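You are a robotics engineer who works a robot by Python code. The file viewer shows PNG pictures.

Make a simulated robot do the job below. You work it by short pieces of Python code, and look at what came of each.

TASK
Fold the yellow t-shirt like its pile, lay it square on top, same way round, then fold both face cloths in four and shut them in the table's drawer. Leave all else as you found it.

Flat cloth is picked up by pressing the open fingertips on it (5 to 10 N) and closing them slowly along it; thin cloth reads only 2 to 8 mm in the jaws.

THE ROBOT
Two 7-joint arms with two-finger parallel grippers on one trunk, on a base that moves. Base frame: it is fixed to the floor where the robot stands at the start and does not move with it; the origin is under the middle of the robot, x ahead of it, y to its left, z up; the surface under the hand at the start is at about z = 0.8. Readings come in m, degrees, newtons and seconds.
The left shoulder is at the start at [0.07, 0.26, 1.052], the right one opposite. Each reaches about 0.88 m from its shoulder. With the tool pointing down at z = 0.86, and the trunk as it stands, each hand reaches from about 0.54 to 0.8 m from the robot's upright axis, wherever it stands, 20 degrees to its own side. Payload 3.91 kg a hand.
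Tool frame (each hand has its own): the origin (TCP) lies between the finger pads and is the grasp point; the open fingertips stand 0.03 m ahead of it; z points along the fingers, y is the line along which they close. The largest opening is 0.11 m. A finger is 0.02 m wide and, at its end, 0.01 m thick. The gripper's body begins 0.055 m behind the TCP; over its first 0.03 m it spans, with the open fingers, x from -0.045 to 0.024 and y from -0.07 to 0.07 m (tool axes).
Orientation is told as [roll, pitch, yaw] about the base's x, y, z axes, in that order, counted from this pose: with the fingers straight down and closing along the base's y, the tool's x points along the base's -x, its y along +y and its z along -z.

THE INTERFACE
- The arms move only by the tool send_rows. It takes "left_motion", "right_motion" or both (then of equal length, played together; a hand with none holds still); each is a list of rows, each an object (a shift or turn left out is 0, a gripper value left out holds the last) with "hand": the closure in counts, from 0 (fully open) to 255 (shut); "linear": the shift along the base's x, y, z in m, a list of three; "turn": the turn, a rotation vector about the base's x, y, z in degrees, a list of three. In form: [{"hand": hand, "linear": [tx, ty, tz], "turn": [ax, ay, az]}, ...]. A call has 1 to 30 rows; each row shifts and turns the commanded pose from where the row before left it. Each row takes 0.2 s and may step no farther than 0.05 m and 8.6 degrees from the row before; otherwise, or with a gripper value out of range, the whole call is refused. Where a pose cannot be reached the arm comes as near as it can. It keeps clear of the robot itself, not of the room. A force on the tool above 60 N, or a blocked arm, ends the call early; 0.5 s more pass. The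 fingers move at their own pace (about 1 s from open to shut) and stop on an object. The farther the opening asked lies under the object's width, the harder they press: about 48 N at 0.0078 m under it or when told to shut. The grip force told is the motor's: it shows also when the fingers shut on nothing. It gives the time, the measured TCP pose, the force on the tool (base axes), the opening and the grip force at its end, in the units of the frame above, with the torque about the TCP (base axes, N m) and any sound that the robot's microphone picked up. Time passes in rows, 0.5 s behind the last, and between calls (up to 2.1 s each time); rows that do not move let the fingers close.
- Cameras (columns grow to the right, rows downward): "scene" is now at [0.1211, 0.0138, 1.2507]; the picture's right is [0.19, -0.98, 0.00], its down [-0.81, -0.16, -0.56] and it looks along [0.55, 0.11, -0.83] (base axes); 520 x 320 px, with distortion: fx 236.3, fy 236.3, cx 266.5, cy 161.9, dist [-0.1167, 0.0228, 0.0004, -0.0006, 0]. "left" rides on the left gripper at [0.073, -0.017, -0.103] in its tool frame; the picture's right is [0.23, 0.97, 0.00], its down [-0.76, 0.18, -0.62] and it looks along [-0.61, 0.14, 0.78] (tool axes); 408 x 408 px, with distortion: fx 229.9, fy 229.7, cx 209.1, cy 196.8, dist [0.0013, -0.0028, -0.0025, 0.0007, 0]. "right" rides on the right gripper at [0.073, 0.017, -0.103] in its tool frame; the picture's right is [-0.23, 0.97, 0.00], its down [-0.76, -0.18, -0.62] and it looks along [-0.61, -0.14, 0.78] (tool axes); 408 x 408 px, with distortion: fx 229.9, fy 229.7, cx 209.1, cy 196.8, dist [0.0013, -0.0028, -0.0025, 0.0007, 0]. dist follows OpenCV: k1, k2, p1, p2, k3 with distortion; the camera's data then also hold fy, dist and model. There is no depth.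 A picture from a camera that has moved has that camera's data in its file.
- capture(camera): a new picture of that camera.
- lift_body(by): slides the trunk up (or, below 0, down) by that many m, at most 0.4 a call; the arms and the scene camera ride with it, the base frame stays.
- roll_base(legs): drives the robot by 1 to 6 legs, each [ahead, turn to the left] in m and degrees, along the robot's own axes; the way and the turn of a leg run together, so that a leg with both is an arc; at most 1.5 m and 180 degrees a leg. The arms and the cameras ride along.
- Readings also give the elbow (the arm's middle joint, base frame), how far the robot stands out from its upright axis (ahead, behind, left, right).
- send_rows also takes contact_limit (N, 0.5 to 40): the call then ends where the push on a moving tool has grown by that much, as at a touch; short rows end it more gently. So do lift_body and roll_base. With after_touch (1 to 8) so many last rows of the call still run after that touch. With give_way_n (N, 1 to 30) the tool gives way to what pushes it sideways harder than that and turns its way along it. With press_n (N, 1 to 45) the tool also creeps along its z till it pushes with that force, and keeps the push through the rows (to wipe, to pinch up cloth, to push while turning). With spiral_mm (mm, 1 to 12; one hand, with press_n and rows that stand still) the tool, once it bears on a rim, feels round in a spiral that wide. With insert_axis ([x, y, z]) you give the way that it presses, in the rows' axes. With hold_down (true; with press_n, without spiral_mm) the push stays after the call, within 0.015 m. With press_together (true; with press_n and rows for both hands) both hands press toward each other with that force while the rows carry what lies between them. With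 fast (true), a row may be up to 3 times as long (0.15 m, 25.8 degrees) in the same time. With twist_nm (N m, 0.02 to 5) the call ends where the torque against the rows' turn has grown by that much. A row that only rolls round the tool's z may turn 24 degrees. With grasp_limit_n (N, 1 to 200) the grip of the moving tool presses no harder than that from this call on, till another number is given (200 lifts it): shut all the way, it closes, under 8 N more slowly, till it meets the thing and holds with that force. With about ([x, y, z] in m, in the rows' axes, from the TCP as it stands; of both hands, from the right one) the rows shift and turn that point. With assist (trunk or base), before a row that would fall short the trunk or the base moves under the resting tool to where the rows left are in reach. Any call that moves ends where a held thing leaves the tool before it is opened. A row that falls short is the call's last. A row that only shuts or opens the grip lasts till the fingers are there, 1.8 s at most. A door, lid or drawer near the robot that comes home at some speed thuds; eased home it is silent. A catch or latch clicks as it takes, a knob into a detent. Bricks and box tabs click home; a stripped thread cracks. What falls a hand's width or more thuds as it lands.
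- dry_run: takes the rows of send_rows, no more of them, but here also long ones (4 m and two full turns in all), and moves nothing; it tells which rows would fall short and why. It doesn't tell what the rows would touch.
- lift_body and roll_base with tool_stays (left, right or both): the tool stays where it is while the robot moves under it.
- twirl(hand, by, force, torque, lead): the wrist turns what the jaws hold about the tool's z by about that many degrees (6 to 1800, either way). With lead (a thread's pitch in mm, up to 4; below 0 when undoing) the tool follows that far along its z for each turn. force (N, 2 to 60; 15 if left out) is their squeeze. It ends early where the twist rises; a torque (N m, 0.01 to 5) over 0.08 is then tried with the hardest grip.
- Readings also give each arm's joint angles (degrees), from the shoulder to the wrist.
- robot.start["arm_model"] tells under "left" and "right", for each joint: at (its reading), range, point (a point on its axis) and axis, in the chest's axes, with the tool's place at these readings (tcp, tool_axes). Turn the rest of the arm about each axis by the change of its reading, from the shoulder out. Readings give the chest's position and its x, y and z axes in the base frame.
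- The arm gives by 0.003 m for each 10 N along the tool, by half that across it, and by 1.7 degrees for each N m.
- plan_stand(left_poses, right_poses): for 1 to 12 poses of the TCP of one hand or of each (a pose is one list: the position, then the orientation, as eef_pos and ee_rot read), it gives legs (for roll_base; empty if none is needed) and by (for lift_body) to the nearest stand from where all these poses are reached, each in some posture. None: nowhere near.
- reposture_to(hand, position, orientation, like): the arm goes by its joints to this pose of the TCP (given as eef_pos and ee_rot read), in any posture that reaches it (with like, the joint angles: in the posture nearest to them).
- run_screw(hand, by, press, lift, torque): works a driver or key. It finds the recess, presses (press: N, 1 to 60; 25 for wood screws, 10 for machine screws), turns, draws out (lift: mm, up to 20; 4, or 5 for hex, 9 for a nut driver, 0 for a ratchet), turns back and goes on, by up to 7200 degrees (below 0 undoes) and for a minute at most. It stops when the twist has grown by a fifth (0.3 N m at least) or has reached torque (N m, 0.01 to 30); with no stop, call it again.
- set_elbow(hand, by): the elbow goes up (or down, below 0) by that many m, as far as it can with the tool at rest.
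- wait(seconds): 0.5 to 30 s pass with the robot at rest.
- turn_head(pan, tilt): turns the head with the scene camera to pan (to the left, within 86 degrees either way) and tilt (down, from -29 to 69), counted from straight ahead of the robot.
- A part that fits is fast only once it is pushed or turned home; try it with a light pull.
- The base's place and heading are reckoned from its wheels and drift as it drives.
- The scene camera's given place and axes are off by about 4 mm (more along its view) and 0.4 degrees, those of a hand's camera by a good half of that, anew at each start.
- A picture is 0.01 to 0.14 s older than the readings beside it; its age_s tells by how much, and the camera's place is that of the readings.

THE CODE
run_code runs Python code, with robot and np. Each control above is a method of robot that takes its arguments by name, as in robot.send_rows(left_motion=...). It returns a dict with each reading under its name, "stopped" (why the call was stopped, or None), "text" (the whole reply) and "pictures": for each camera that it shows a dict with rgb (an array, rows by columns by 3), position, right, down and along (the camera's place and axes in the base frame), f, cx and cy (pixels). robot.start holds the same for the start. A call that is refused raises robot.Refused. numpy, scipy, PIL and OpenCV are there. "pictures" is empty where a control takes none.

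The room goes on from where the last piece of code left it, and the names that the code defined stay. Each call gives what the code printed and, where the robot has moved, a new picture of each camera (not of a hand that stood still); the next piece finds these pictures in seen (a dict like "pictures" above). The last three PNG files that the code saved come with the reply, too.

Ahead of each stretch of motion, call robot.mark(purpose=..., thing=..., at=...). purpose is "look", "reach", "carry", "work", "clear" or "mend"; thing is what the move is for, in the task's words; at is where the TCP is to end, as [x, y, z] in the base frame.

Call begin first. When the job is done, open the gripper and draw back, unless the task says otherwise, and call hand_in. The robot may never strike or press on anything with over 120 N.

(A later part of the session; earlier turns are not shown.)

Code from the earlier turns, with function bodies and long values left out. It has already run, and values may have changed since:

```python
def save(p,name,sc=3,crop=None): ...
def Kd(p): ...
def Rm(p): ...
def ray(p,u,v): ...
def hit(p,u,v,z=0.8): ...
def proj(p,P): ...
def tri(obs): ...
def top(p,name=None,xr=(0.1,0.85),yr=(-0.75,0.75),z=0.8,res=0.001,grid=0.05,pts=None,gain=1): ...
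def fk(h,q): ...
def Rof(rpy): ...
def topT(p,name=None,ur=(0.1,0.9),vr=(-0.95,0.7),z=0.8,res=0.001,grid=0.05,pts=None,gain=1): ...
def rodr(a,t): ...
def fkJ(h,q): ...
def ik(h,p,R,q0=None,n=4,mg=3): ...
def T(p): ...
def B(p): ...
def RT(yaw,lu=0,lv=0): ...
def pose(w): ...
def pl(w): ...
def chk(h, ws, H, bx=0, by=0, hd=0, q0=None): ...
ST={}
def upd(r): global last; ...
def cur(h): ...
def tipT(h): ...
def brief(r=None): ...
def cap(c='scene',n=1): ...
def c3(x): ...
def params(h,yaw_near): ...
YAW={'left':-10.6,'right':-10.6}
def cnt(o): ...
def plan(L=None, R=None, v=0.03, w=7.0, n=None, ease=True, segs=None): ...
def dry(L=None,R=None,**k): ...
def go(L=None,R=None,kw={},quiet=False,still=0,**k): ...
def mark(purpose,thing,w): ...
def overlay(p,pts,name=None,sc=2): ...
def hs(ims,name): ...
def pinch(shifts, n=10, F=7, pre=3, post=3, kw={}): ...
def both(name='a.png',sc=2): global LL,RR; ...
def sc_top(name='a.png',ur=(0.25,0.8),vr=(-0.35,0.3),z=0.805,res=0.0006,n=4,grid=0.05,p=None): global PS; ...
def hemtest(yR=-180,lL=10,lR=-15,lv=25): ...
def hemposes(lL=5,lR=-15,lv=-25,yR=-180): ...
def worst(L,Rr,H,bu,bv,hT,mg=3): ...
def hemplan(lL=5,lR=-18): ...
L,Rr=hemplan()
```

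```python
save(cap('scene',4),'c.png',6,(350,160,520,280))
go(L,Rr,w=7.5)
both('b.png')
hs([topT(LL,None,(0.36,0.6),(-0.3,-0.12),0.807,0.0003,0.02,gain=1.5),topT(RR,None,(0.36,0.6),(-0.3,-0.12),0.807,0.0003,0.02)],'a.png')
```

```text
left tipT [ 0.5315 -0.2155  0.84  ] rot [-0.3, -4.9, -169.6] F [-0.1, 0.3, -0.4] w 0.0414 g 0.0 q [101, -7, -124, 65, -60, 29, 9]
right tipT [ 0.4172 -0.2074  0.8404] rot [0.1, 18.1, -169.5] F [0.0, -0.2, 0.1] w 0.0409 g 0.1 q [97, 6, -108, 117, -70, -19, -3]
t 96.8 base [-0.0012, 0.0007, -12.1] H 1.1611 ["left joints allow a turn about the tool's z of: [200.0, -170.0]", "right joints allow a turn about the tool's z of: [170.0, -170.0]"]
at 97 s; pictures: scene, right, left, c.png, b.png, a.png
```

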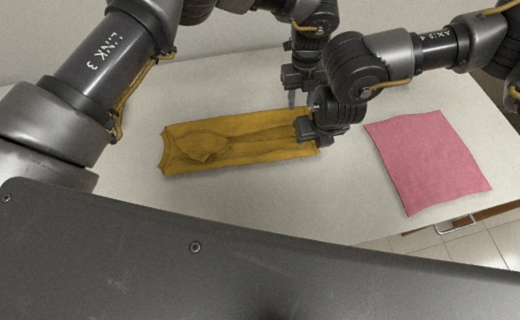

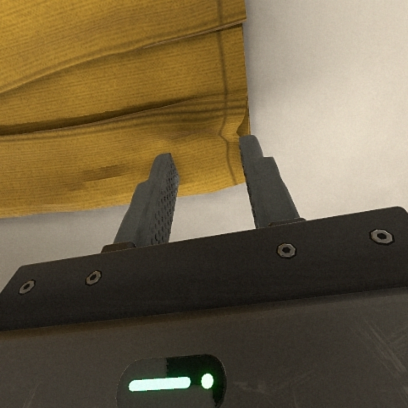

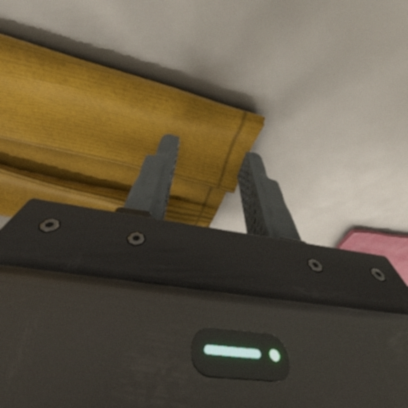

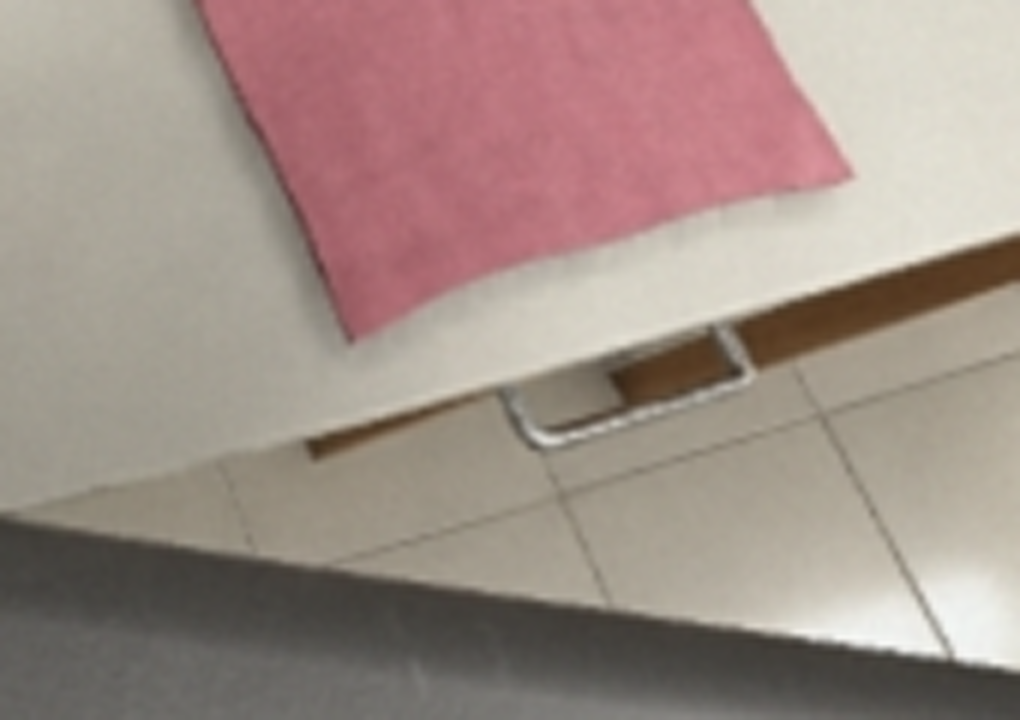

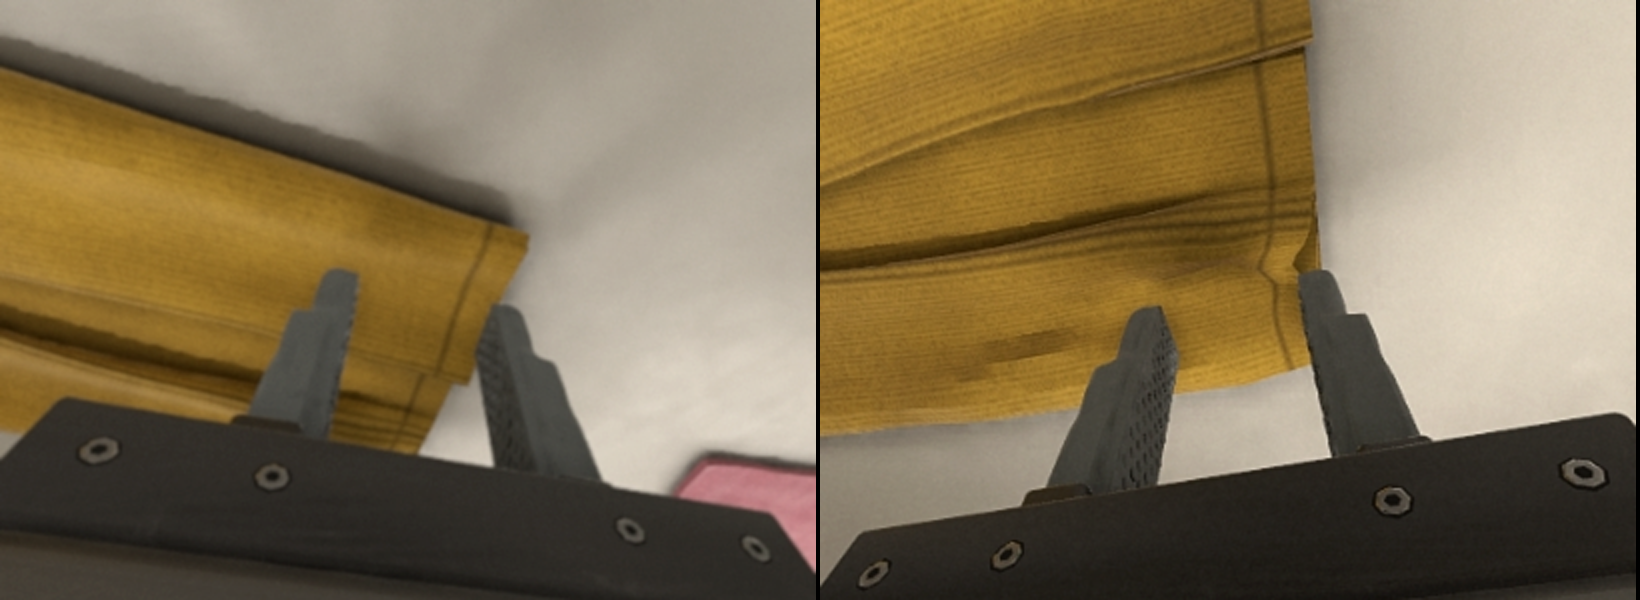

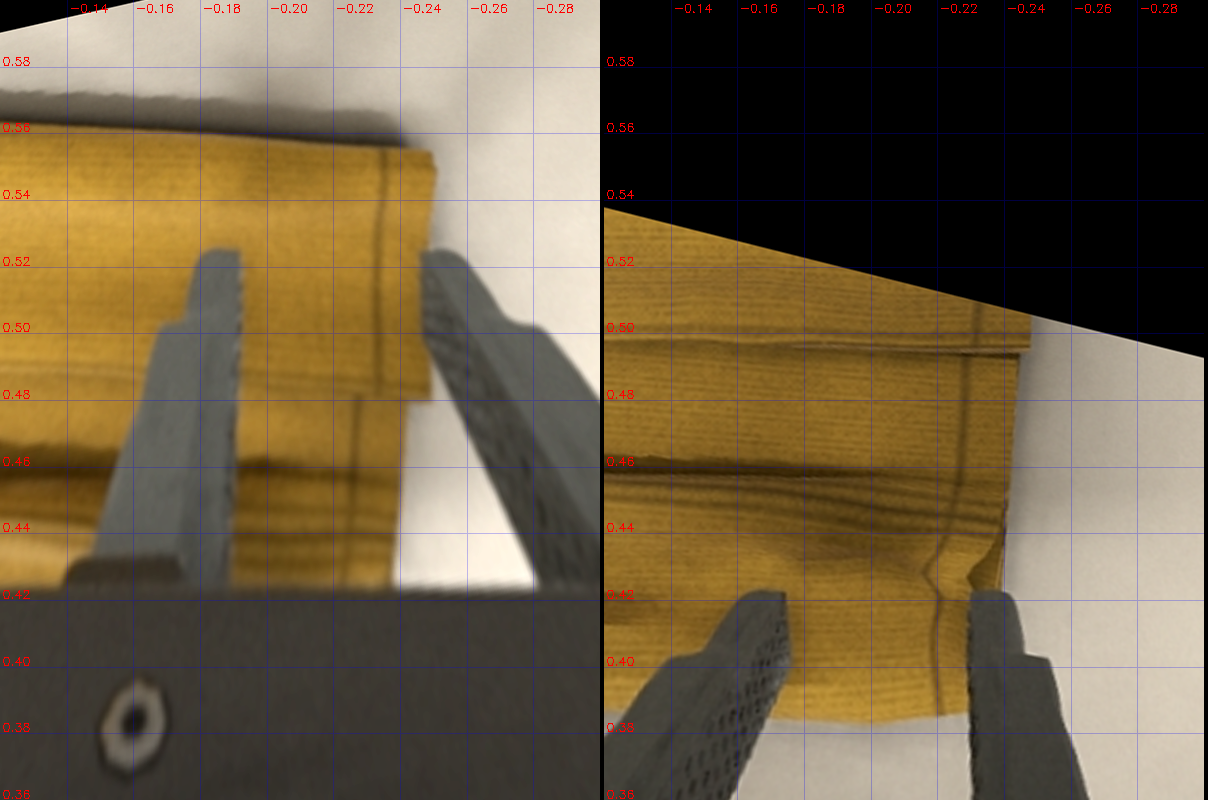

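```python
mark("work","yellow t-shirt's hem",(0.53,-0.198,0.805,-180))
go([(0.53,-0.215,0.8075)],[(0.416,-0.205,0.8095)],n=5,quiet=True)
pinch({'left':(0,0.016),'right':(0,0.016)},n=10,pre=5,F=8,post=4)
both('b.png'); sc_top(ur=(0.3,0.78),grid=0.025);
```

```text
left tipT [ 0.5292 -0.2006  0.8053] rot [0.3, -4.9, -169.4] F [-0.5, -1.6, 7.7] w 0.0066 g 23.4 q [98, -4, -124, 68, -58, 24, 9]
right tipT [ 0.4178 -0.1894  0.8075] rot [0.2, 18.4, -169.4] F [0.3, -1.1, 7.5] w 0.0068 g 19.4 q [93, 3, -110, 113, -68, -22, -4]
t 102.5 base [-0.0012, 0.0007, -12.1] H 1.1618 ["left joints allow a turn about the tool's z of: [200.0, -170.0]", "right joints allow a turn about the tool's z of: [180.0, -170.0]"]
at 103 s; pictures: scene, right, left, b.png, a.png
```

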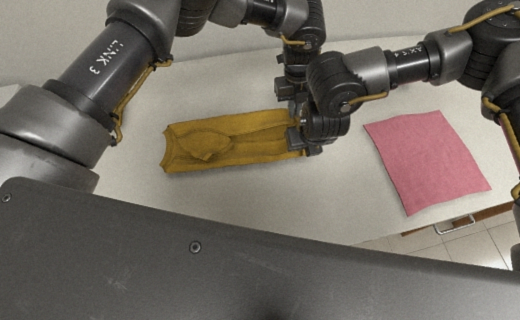

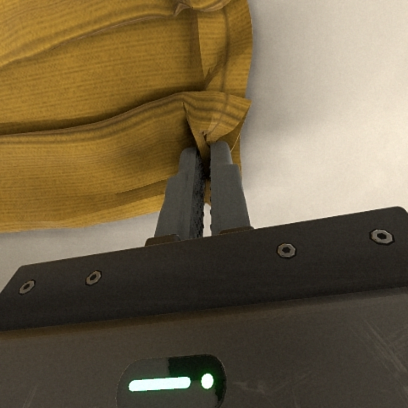

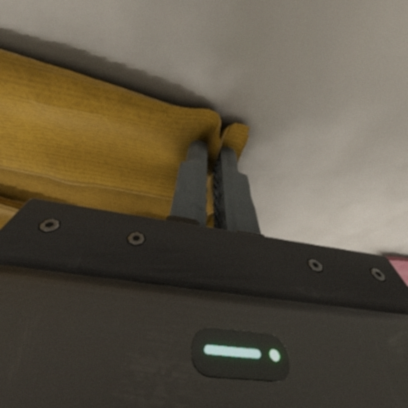

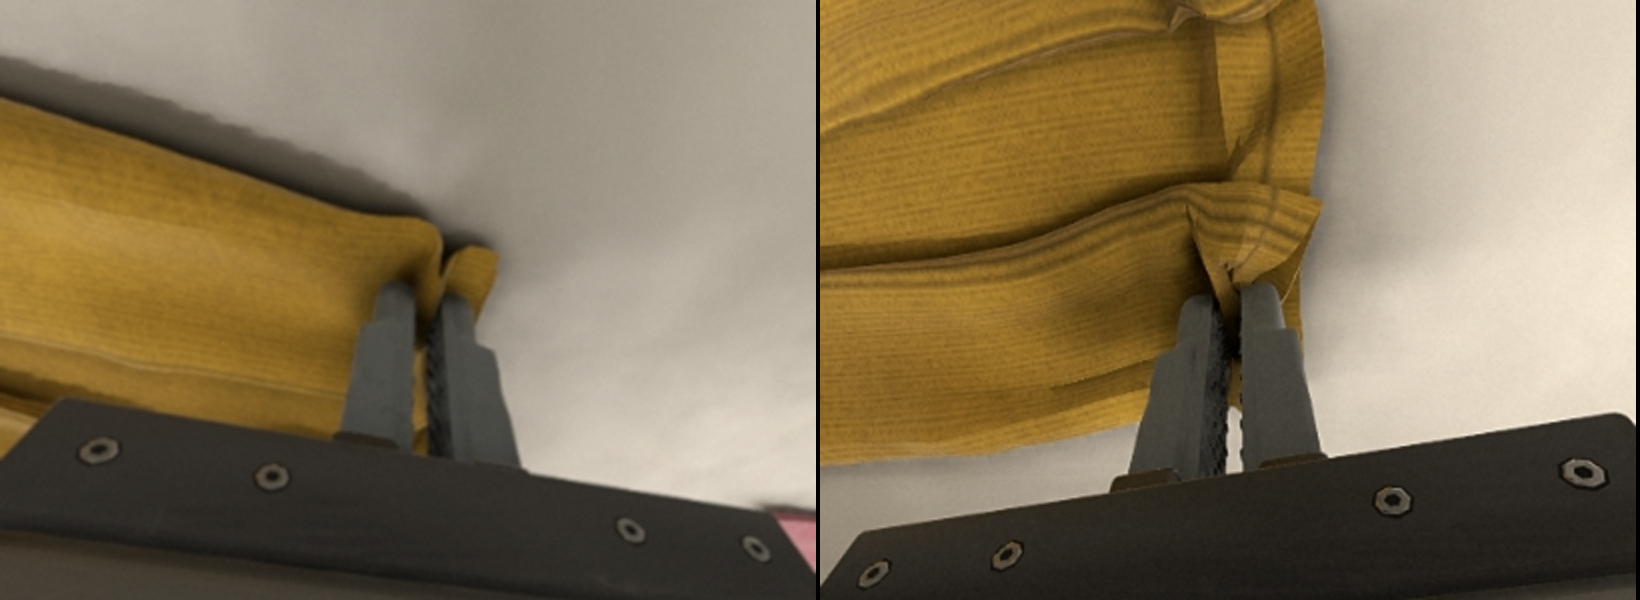

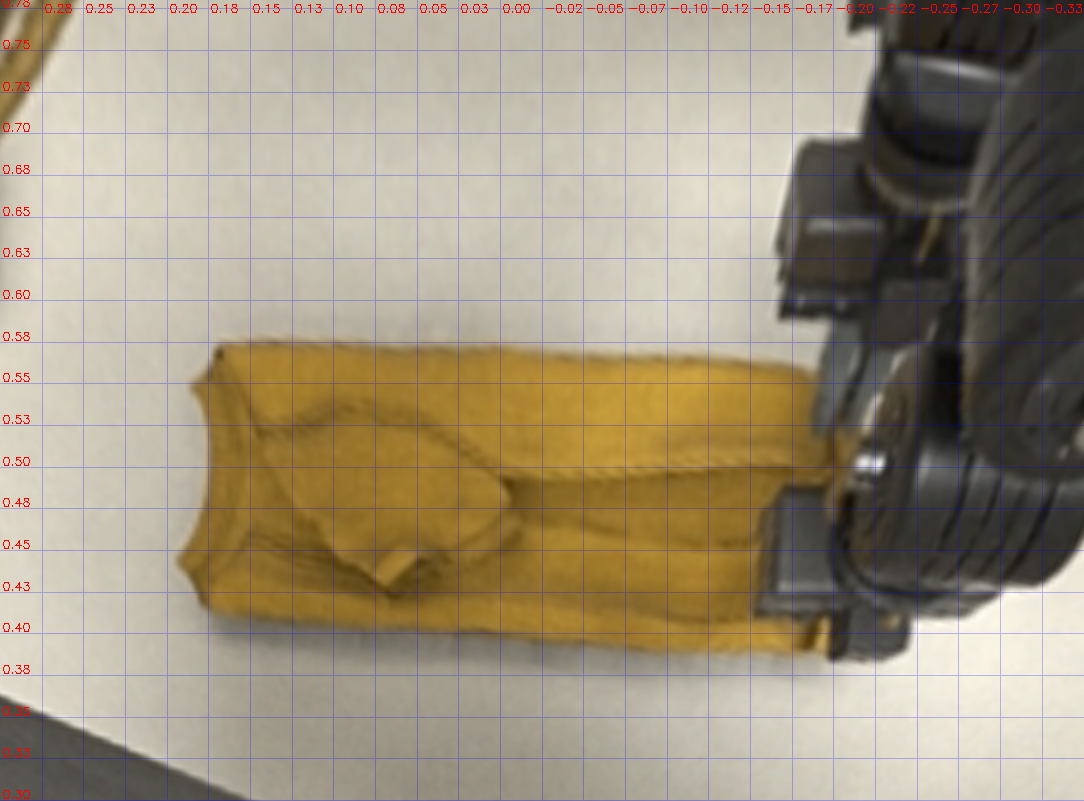

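```python
fL=[(0.531,-0.155,0.865,-180,5,0),(0.537,-0.035,0.925,-180,6,0)]
fR=[(0.42,-0.147,0.867,-180,-18,0),(0.426,-0.03,0.926,-180,-17,0)]
dry(fL,fR,v=0.02)
mark("work","yellow t-shirt",fL[-1])
go(fL,fR,v=0.02)
both('b.png'); save(cap('scene',3),'a.png',5,(130,40,380,230))
```

```text
13 rows: every row is in reach
left tipT [ 0.5369 -0.0336  0.92  ] rot [-0.2, -5.9, -169.3] F [0.2, 0.1, -0.4] w 0.0066 g 23.3 q [113, 22, -119, 102, -64, 23, 11]
right tipT [ 0.4265 -0.0298  0.9221] rot [-0.1, 16.7, -169.5] F [0.1, -0.2, 0.0] w 0.0066 g 18.9 q [112, -19, -101, 101, -69, 0, 9]
t 105.6 base [-0.0012, 0.0007, -12.1] H 1.162 ["left joints allow a turn about the tool's z of: [190.0, -160.0]", "right joints allow a turn about the tool's z of: [160.0, -80.0]"]
at 107 s; pictures: scene, right, left, b.png, a.png
```

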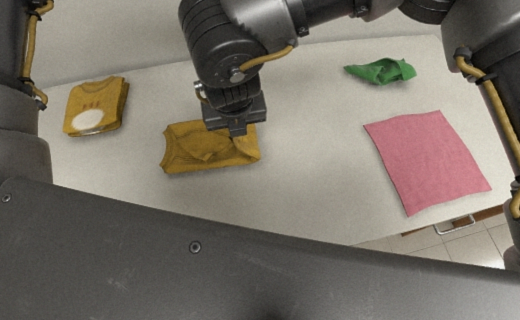

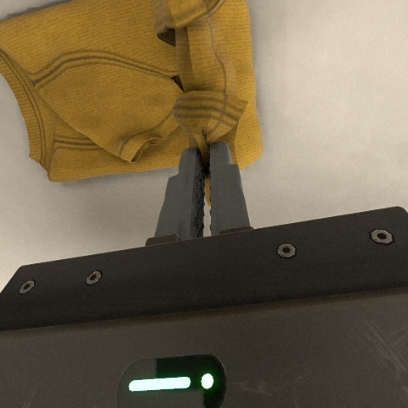

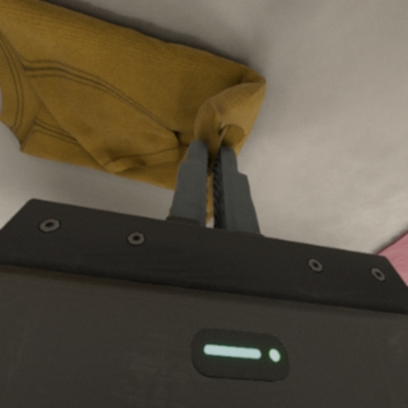

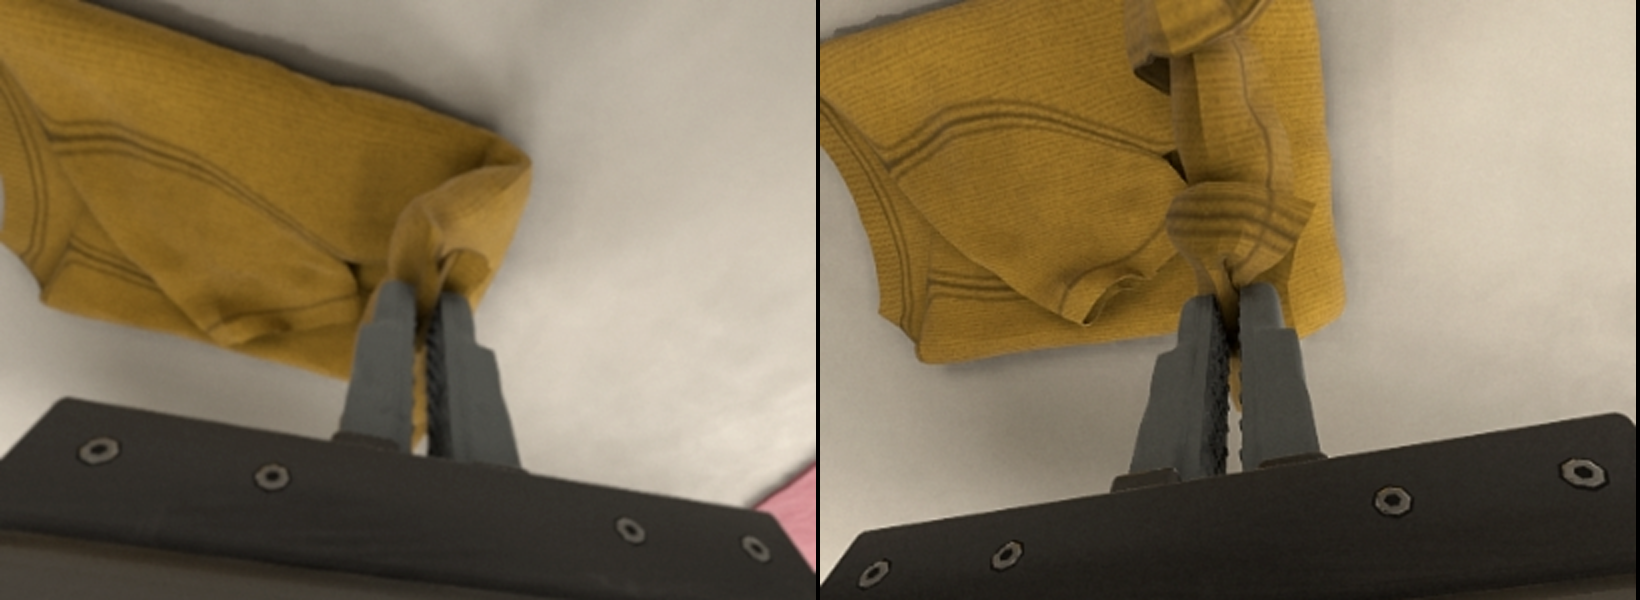

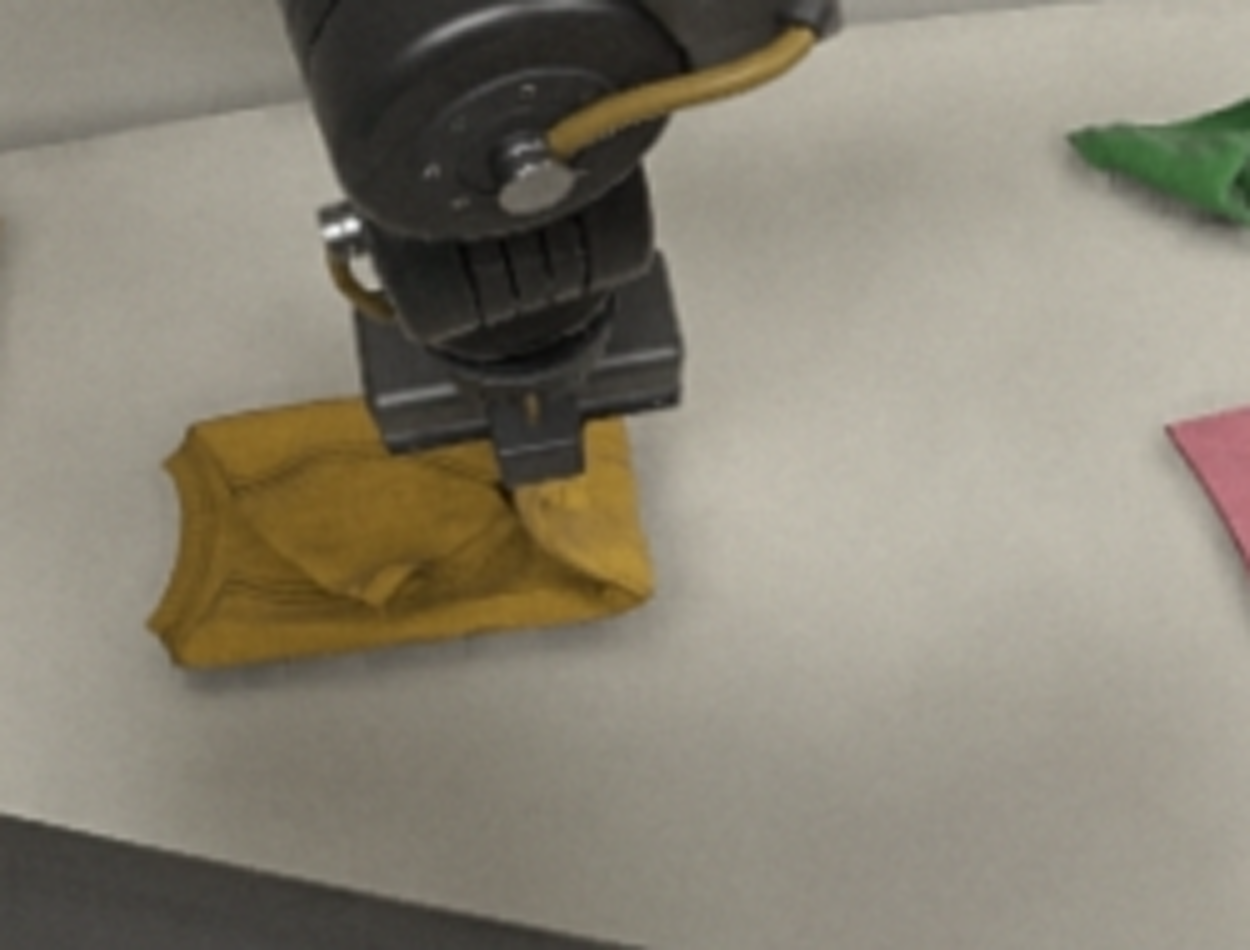

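```python
eL=[(0.537,-0.035,0.925,-180,6,0),(0.5435,0.126,0.83,-180,6,15)]; eR=[(0.426,-0.03,0.926,-180,-17,0),(0.432,0.125,0.83,-180,-17,15)]
for hT in [0,5,10,15]: print(hT,chk('left',eL,1.162,0,0,hT+10.6,ST['left_joint angles']),chk('right',eR,1.162,0,0,hT+10.6,ST['right_joint angles']))
upd(robot.roll_base(legs=[[0,32]],tool_stays='both')); brief()
fL=[(0.541,0.06,0.893,-180,6,8),(0.5435,0.124,0.832,-180,6,15)]
fR=[(0.43,0.06,0.893,-180,-17,8),(0.432,0.123,0.832,-180,-17,15)]
dry(fL,fR,v=0.02)
both('b.png')
```

```text
0 [(0, [111, -11, -120, 69, -63, 37, -6]), (0, [101, 20, -121, 90, -49, 20, -17])] [(0, [112, 0, -104, 124, -75, -3, 33]), (52, [94, -20, -104, 88, -81, -7, 17])]
5 [(0, [110, -20, -120, 59, -67, 41, -14]), (0, [98, 13, -117, 83, -54, 22, -21])] [(0, [112, 3, -104, 129, -76, -3, 39]), (35, [97, -20, -108, 89, -81, -3, 23])]
10 [(21, [104, -20, -106, 56, -76, 27, -21]), (0, [92, 7, -105, 72, -66, 20, -31])] [(0, [113, 7, -105, 135, -77, -4, 45]), (19, [99, -20, -112, 90, -81, 0, 29])]
15 [(42, [103, -20, -101, 60, -73, 22, -21]), (0, [92, -1, -107, 63, -66, 23, -36])] [(0, [113, 11, -106, 140, -78, -4, 52]), (2, [101, -20, -116, 92, -81, 4, 34])]
left tipT [ 0.5373 -0.0316  0.9203] rot [-0.2, -6.0, -169.1] F [-0.3, 0.0, -0.7] w 0.0066 g 22.9 q [111, -18, -123, 62, -63, 41, -10]
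right tipT [ 0.4265 -0.0282  0.9224] rot [-0.2, 16.6, -169.0] F [0.1, 0.1, 0.1] w 0.0066 g 18.6 q [112, 3, -105, 128, -75, -3, 37]
t 113.9 base [-0.0007, 0.0046, 14.8] H 1.1611 ['cut short: leg 1']
12 rows: right hand would fall short: row 10, 11, 12 (row 10: joint 2, 5 at its end (1 is at the shoulder); short by 0.02 m and 2.0 degrees; no clear posture reaches the last pose from here; it does with the tool turned by [14.0, 3.0, 4.0] degrees about the base axes; with assist the robot looks for a place from which the rows are in reach)
at 114 s; pictures: scene, b.png
```

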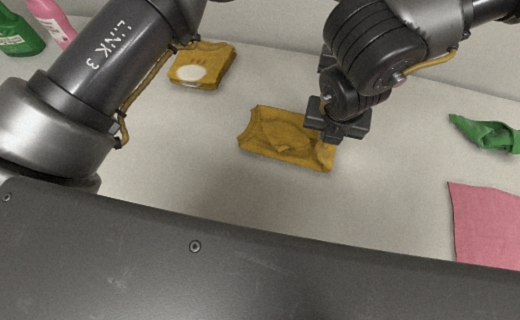

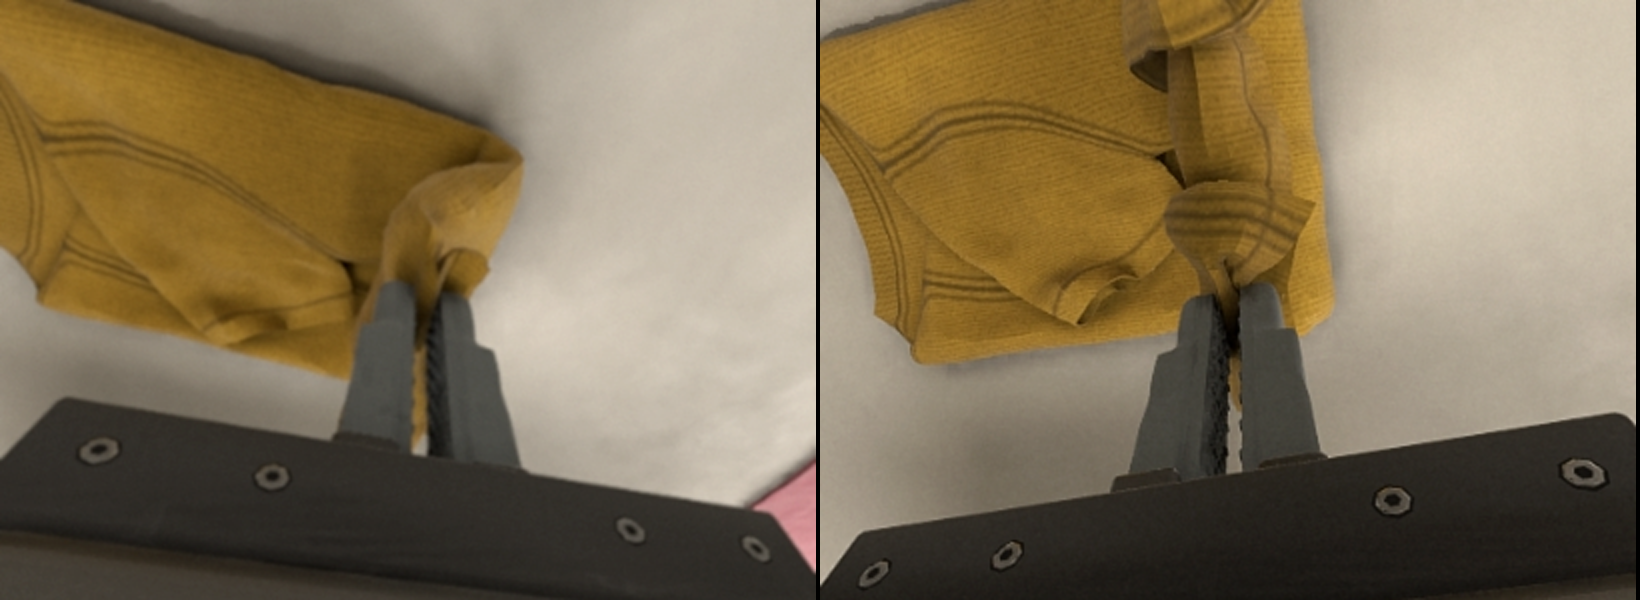

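```python
fL=[(0.541,0.06,0.893,-180,6,0),(0.5435,0.124,0.832,-180,6,-3)]
fR=[(0.43,0.06,0.893,-180,-17,0),(0.432,0.123,0.832,-180,-17,-3)]
dry(fL+[(0.5435,0.15,0.85)],fR+[(0.432,0.15,0.85,-180,-17,-8)],v=0.02)
hs([topT(LL,None,(0.36,0.62),(-0.12,0.24),0.807,0.0005,0.02,gain=1.5),topT(RR,None,(0.36,0.62),(-0.12,0.24),0.807,0.0005,0.02)],'b.png')
sc_top(ur=(0.3,0.9),vr=(-0.15,0.6),grid=0.025);
```

```text
13 rows: every row is in reach
at 114 s; pictures: scene, b.png, a.png
```

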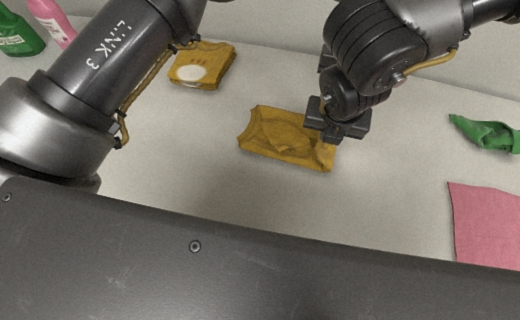

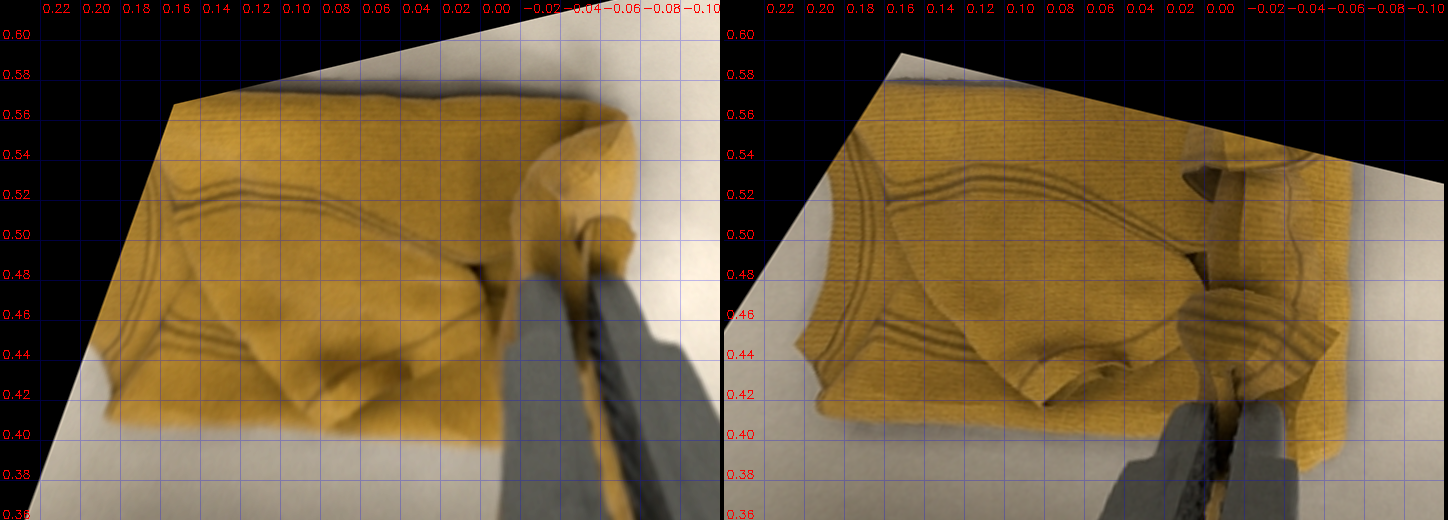

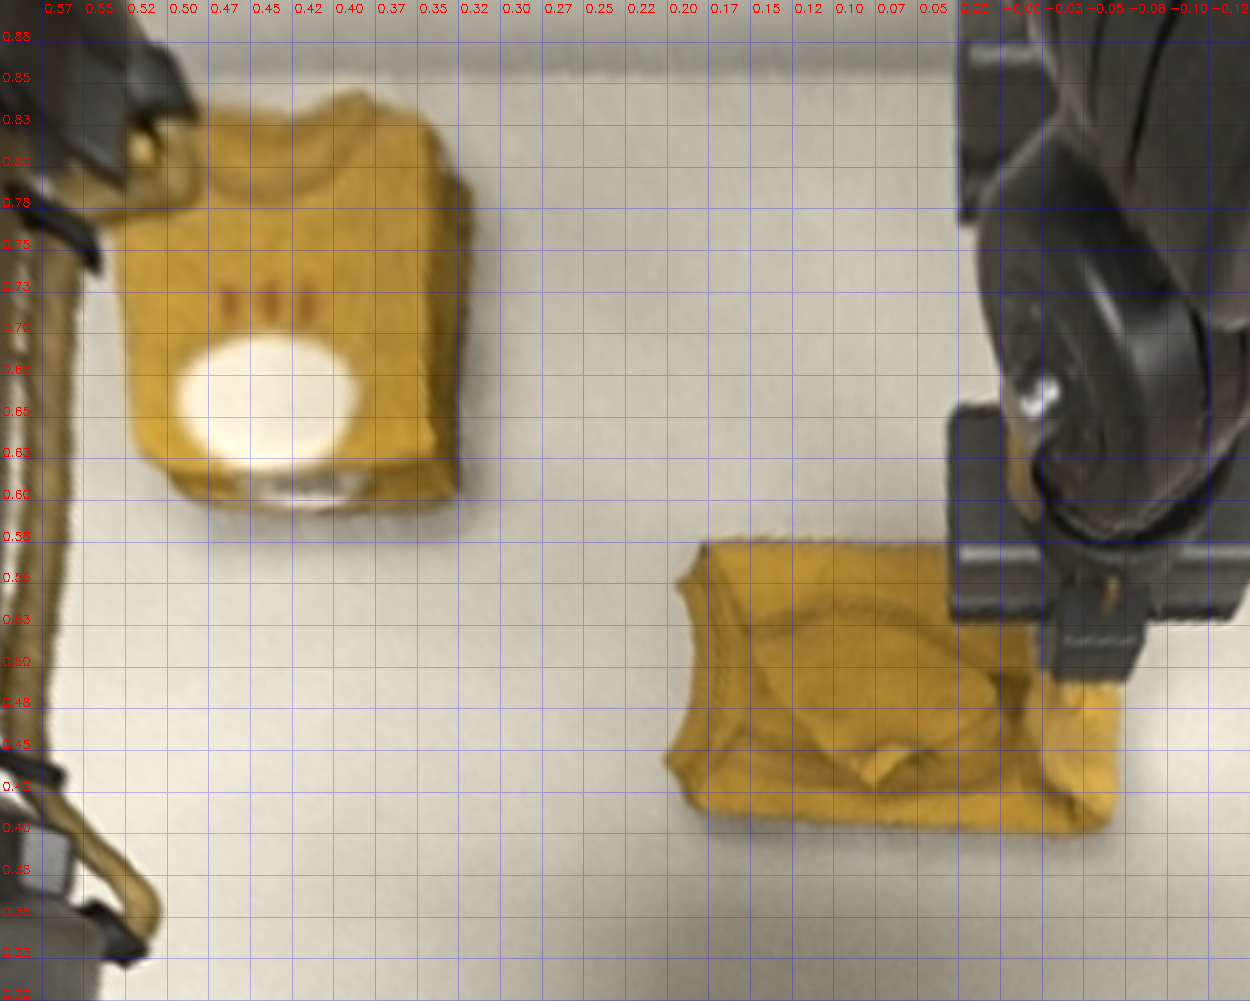

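```python
fL=[(0.543,0.062,0.893,-180,6,0),(0.547,0.129,0.834,-180,6,-3)]
fR=[(0.432,0.064,0.893,-180,-17,0),(0.436,0.132,0.834,-180,-17,-3)]
mark("work","yellow t-shirt",fL[-1])
go(fL,fR,v=0.018)
both('b.png')
hs([topT(LL,None,(0.36,0.62),(-0.08,0.26),0.815,0.0005,0.02,gain=1.5),topT(RR,None,(0.36,0.62),(-0.08,0.26),0.815,0.0005,0.02)],'c.png')
sc_top(ur=(0.3,0.7),vr=(-0.15,0.3),z=0.812,grid=0.025);
```

```text
left tipT [0.5473 0.129  0.8336] rot [-3.0, -5.9, -169.2] F [-0.3, -0.1, -0.4] w 0.0066 g 23.3 q [104, 0, -128, 78, -59, 26, -15]
right tipT [0.4361 0.1315 0.8337] rot [-2.8, 16.8, -169.7] F [0.2, -0.1, 0.3] w 0.0066 g 18.3 q [103, -19, -113, 97, -66, -6, 30]
t 116.8 base [-0.0007, 0.0046, 14.8] H 1.1608 ["left joints allow a turn about the tool's z of: [160.0, -200.0]", "right joints allow a turn about the tool's z of: [140.0, -70.0]"]
at 117 s; pictures: scene, right, left, b.png, c.png, a.png
```

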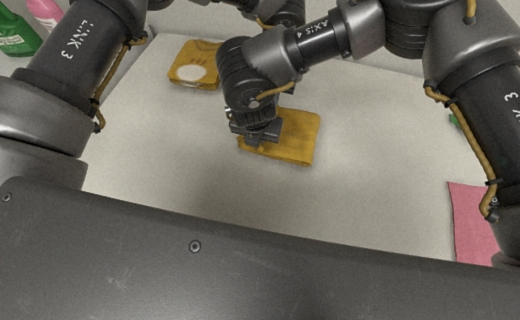

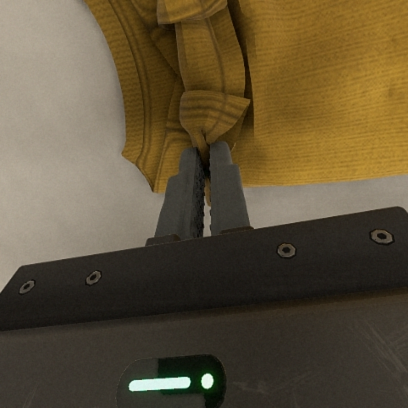

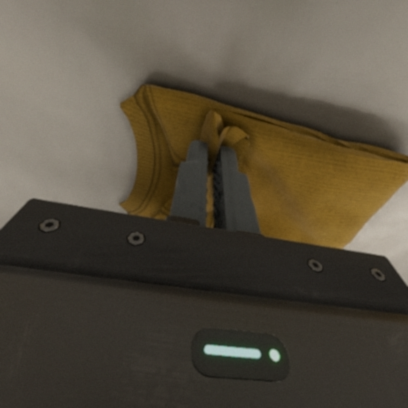

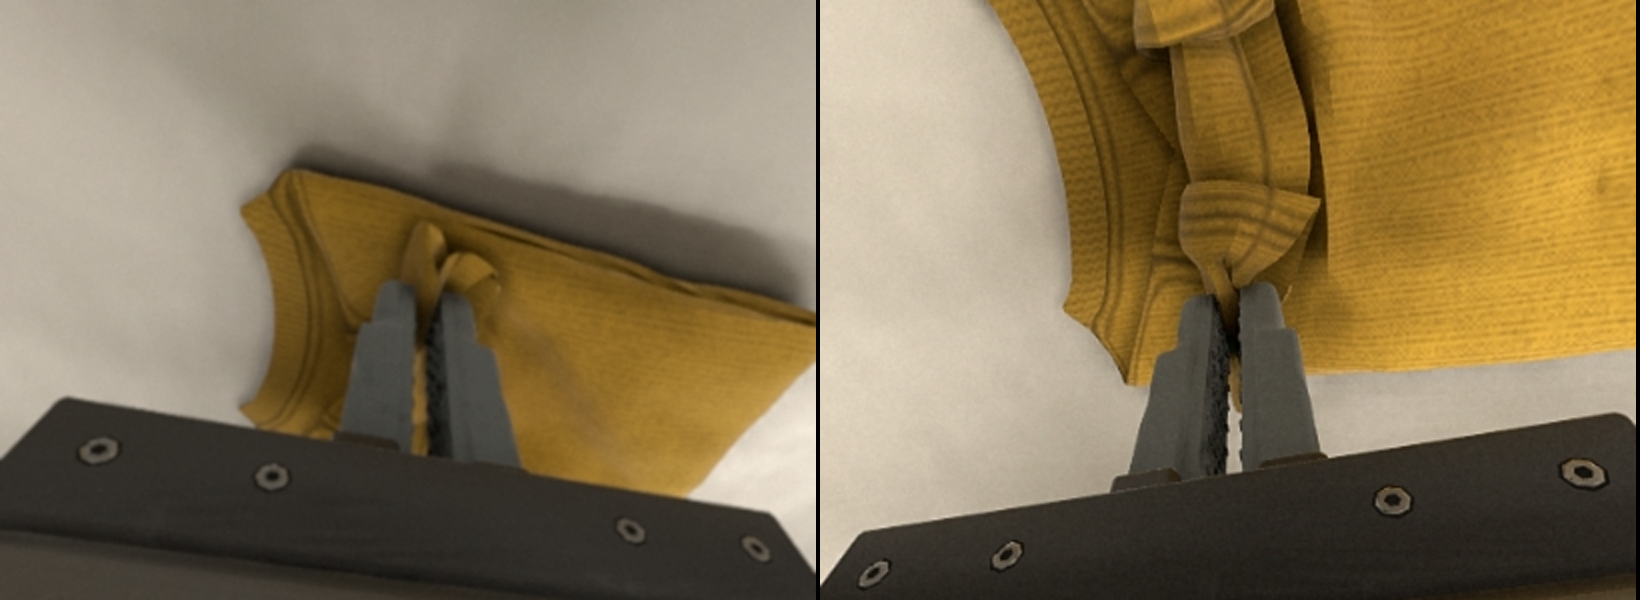

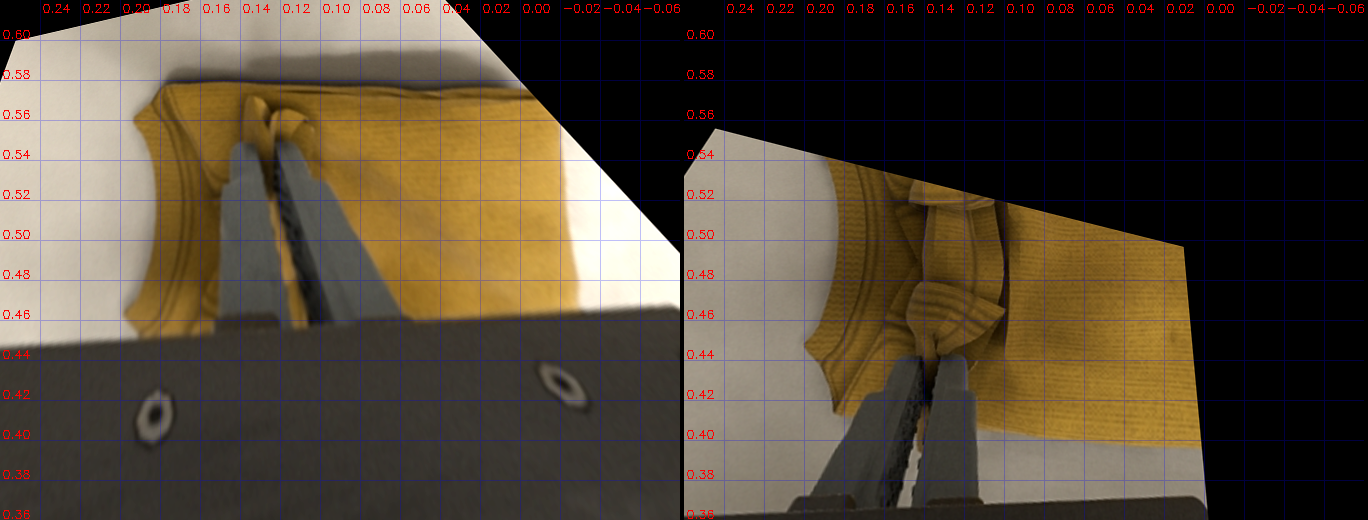

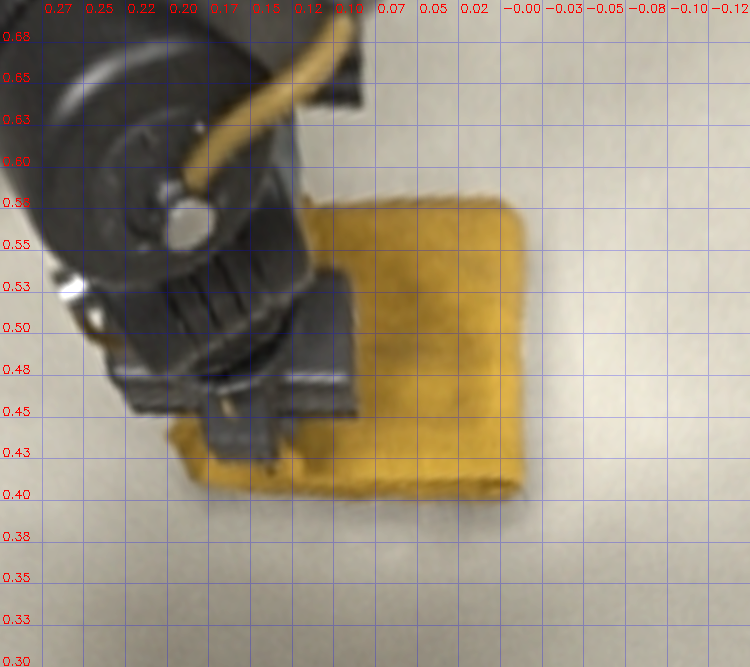

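```python
fL=[(0.547,0.137,0.826,-180,6,-3,0.03),(0.547,0.16,0.828,-180,6,-5,0.04),(0.55,0.15,0.90,-180,5,-5,0.04)]
fR=[(0.436,0.139,0.827,-180,-17,-4,0.03),(0.436,0.162,0.829,-180,-17,-10,0.04),(0.43,0.12,0.90,-180,-15,-10,0.04)]
dry(fL,fR,segs=[3,3,4])
mark("clear","yellow t-shirt",fL[-1])
go(fL,fR,segs=[3,3,4])
both('b.png')
hs([topT(LL,None,(0.36,0.62),(-0.08,0.26),0.815,0.0005,0.02,gain=1.5),topT(RR,None,(0.36,0.62),(-0.08,0.26),0.815,0.0005,0.02)],'c.png')
save(cap('scene',3),'a.png',6,(200,70,360,190))
```

```text
12 rows: every row is in reach
left tipT [0.5498 0.15   0.9   ] rot [-5.3, -5.4, -169.1] F [-0.4, 0.2, -0.5] w 0.0387 g 0.1 q [110, 2, -124, 80, -67, 29, -19]
right tipT [0.4297 0.1204 0.9004] rot [-10.7, 15.1, -171.1] F [-0.1, -0.1, 0.3] w 0.0385 g 0.1 q [108, -10, -106, 108, -65, -6, 32]
t 119.9 base [-0.0007, 0.0046, 14.8] H 1.1617 ["left joints allow a turn about the tool's z of: [160.0, -190.0]", "right joints allow a turn about the tool's z of: [140.0, -210.0]"]
at 120 s; pictures: scene, right, left, b.png, c.png, a.png
```

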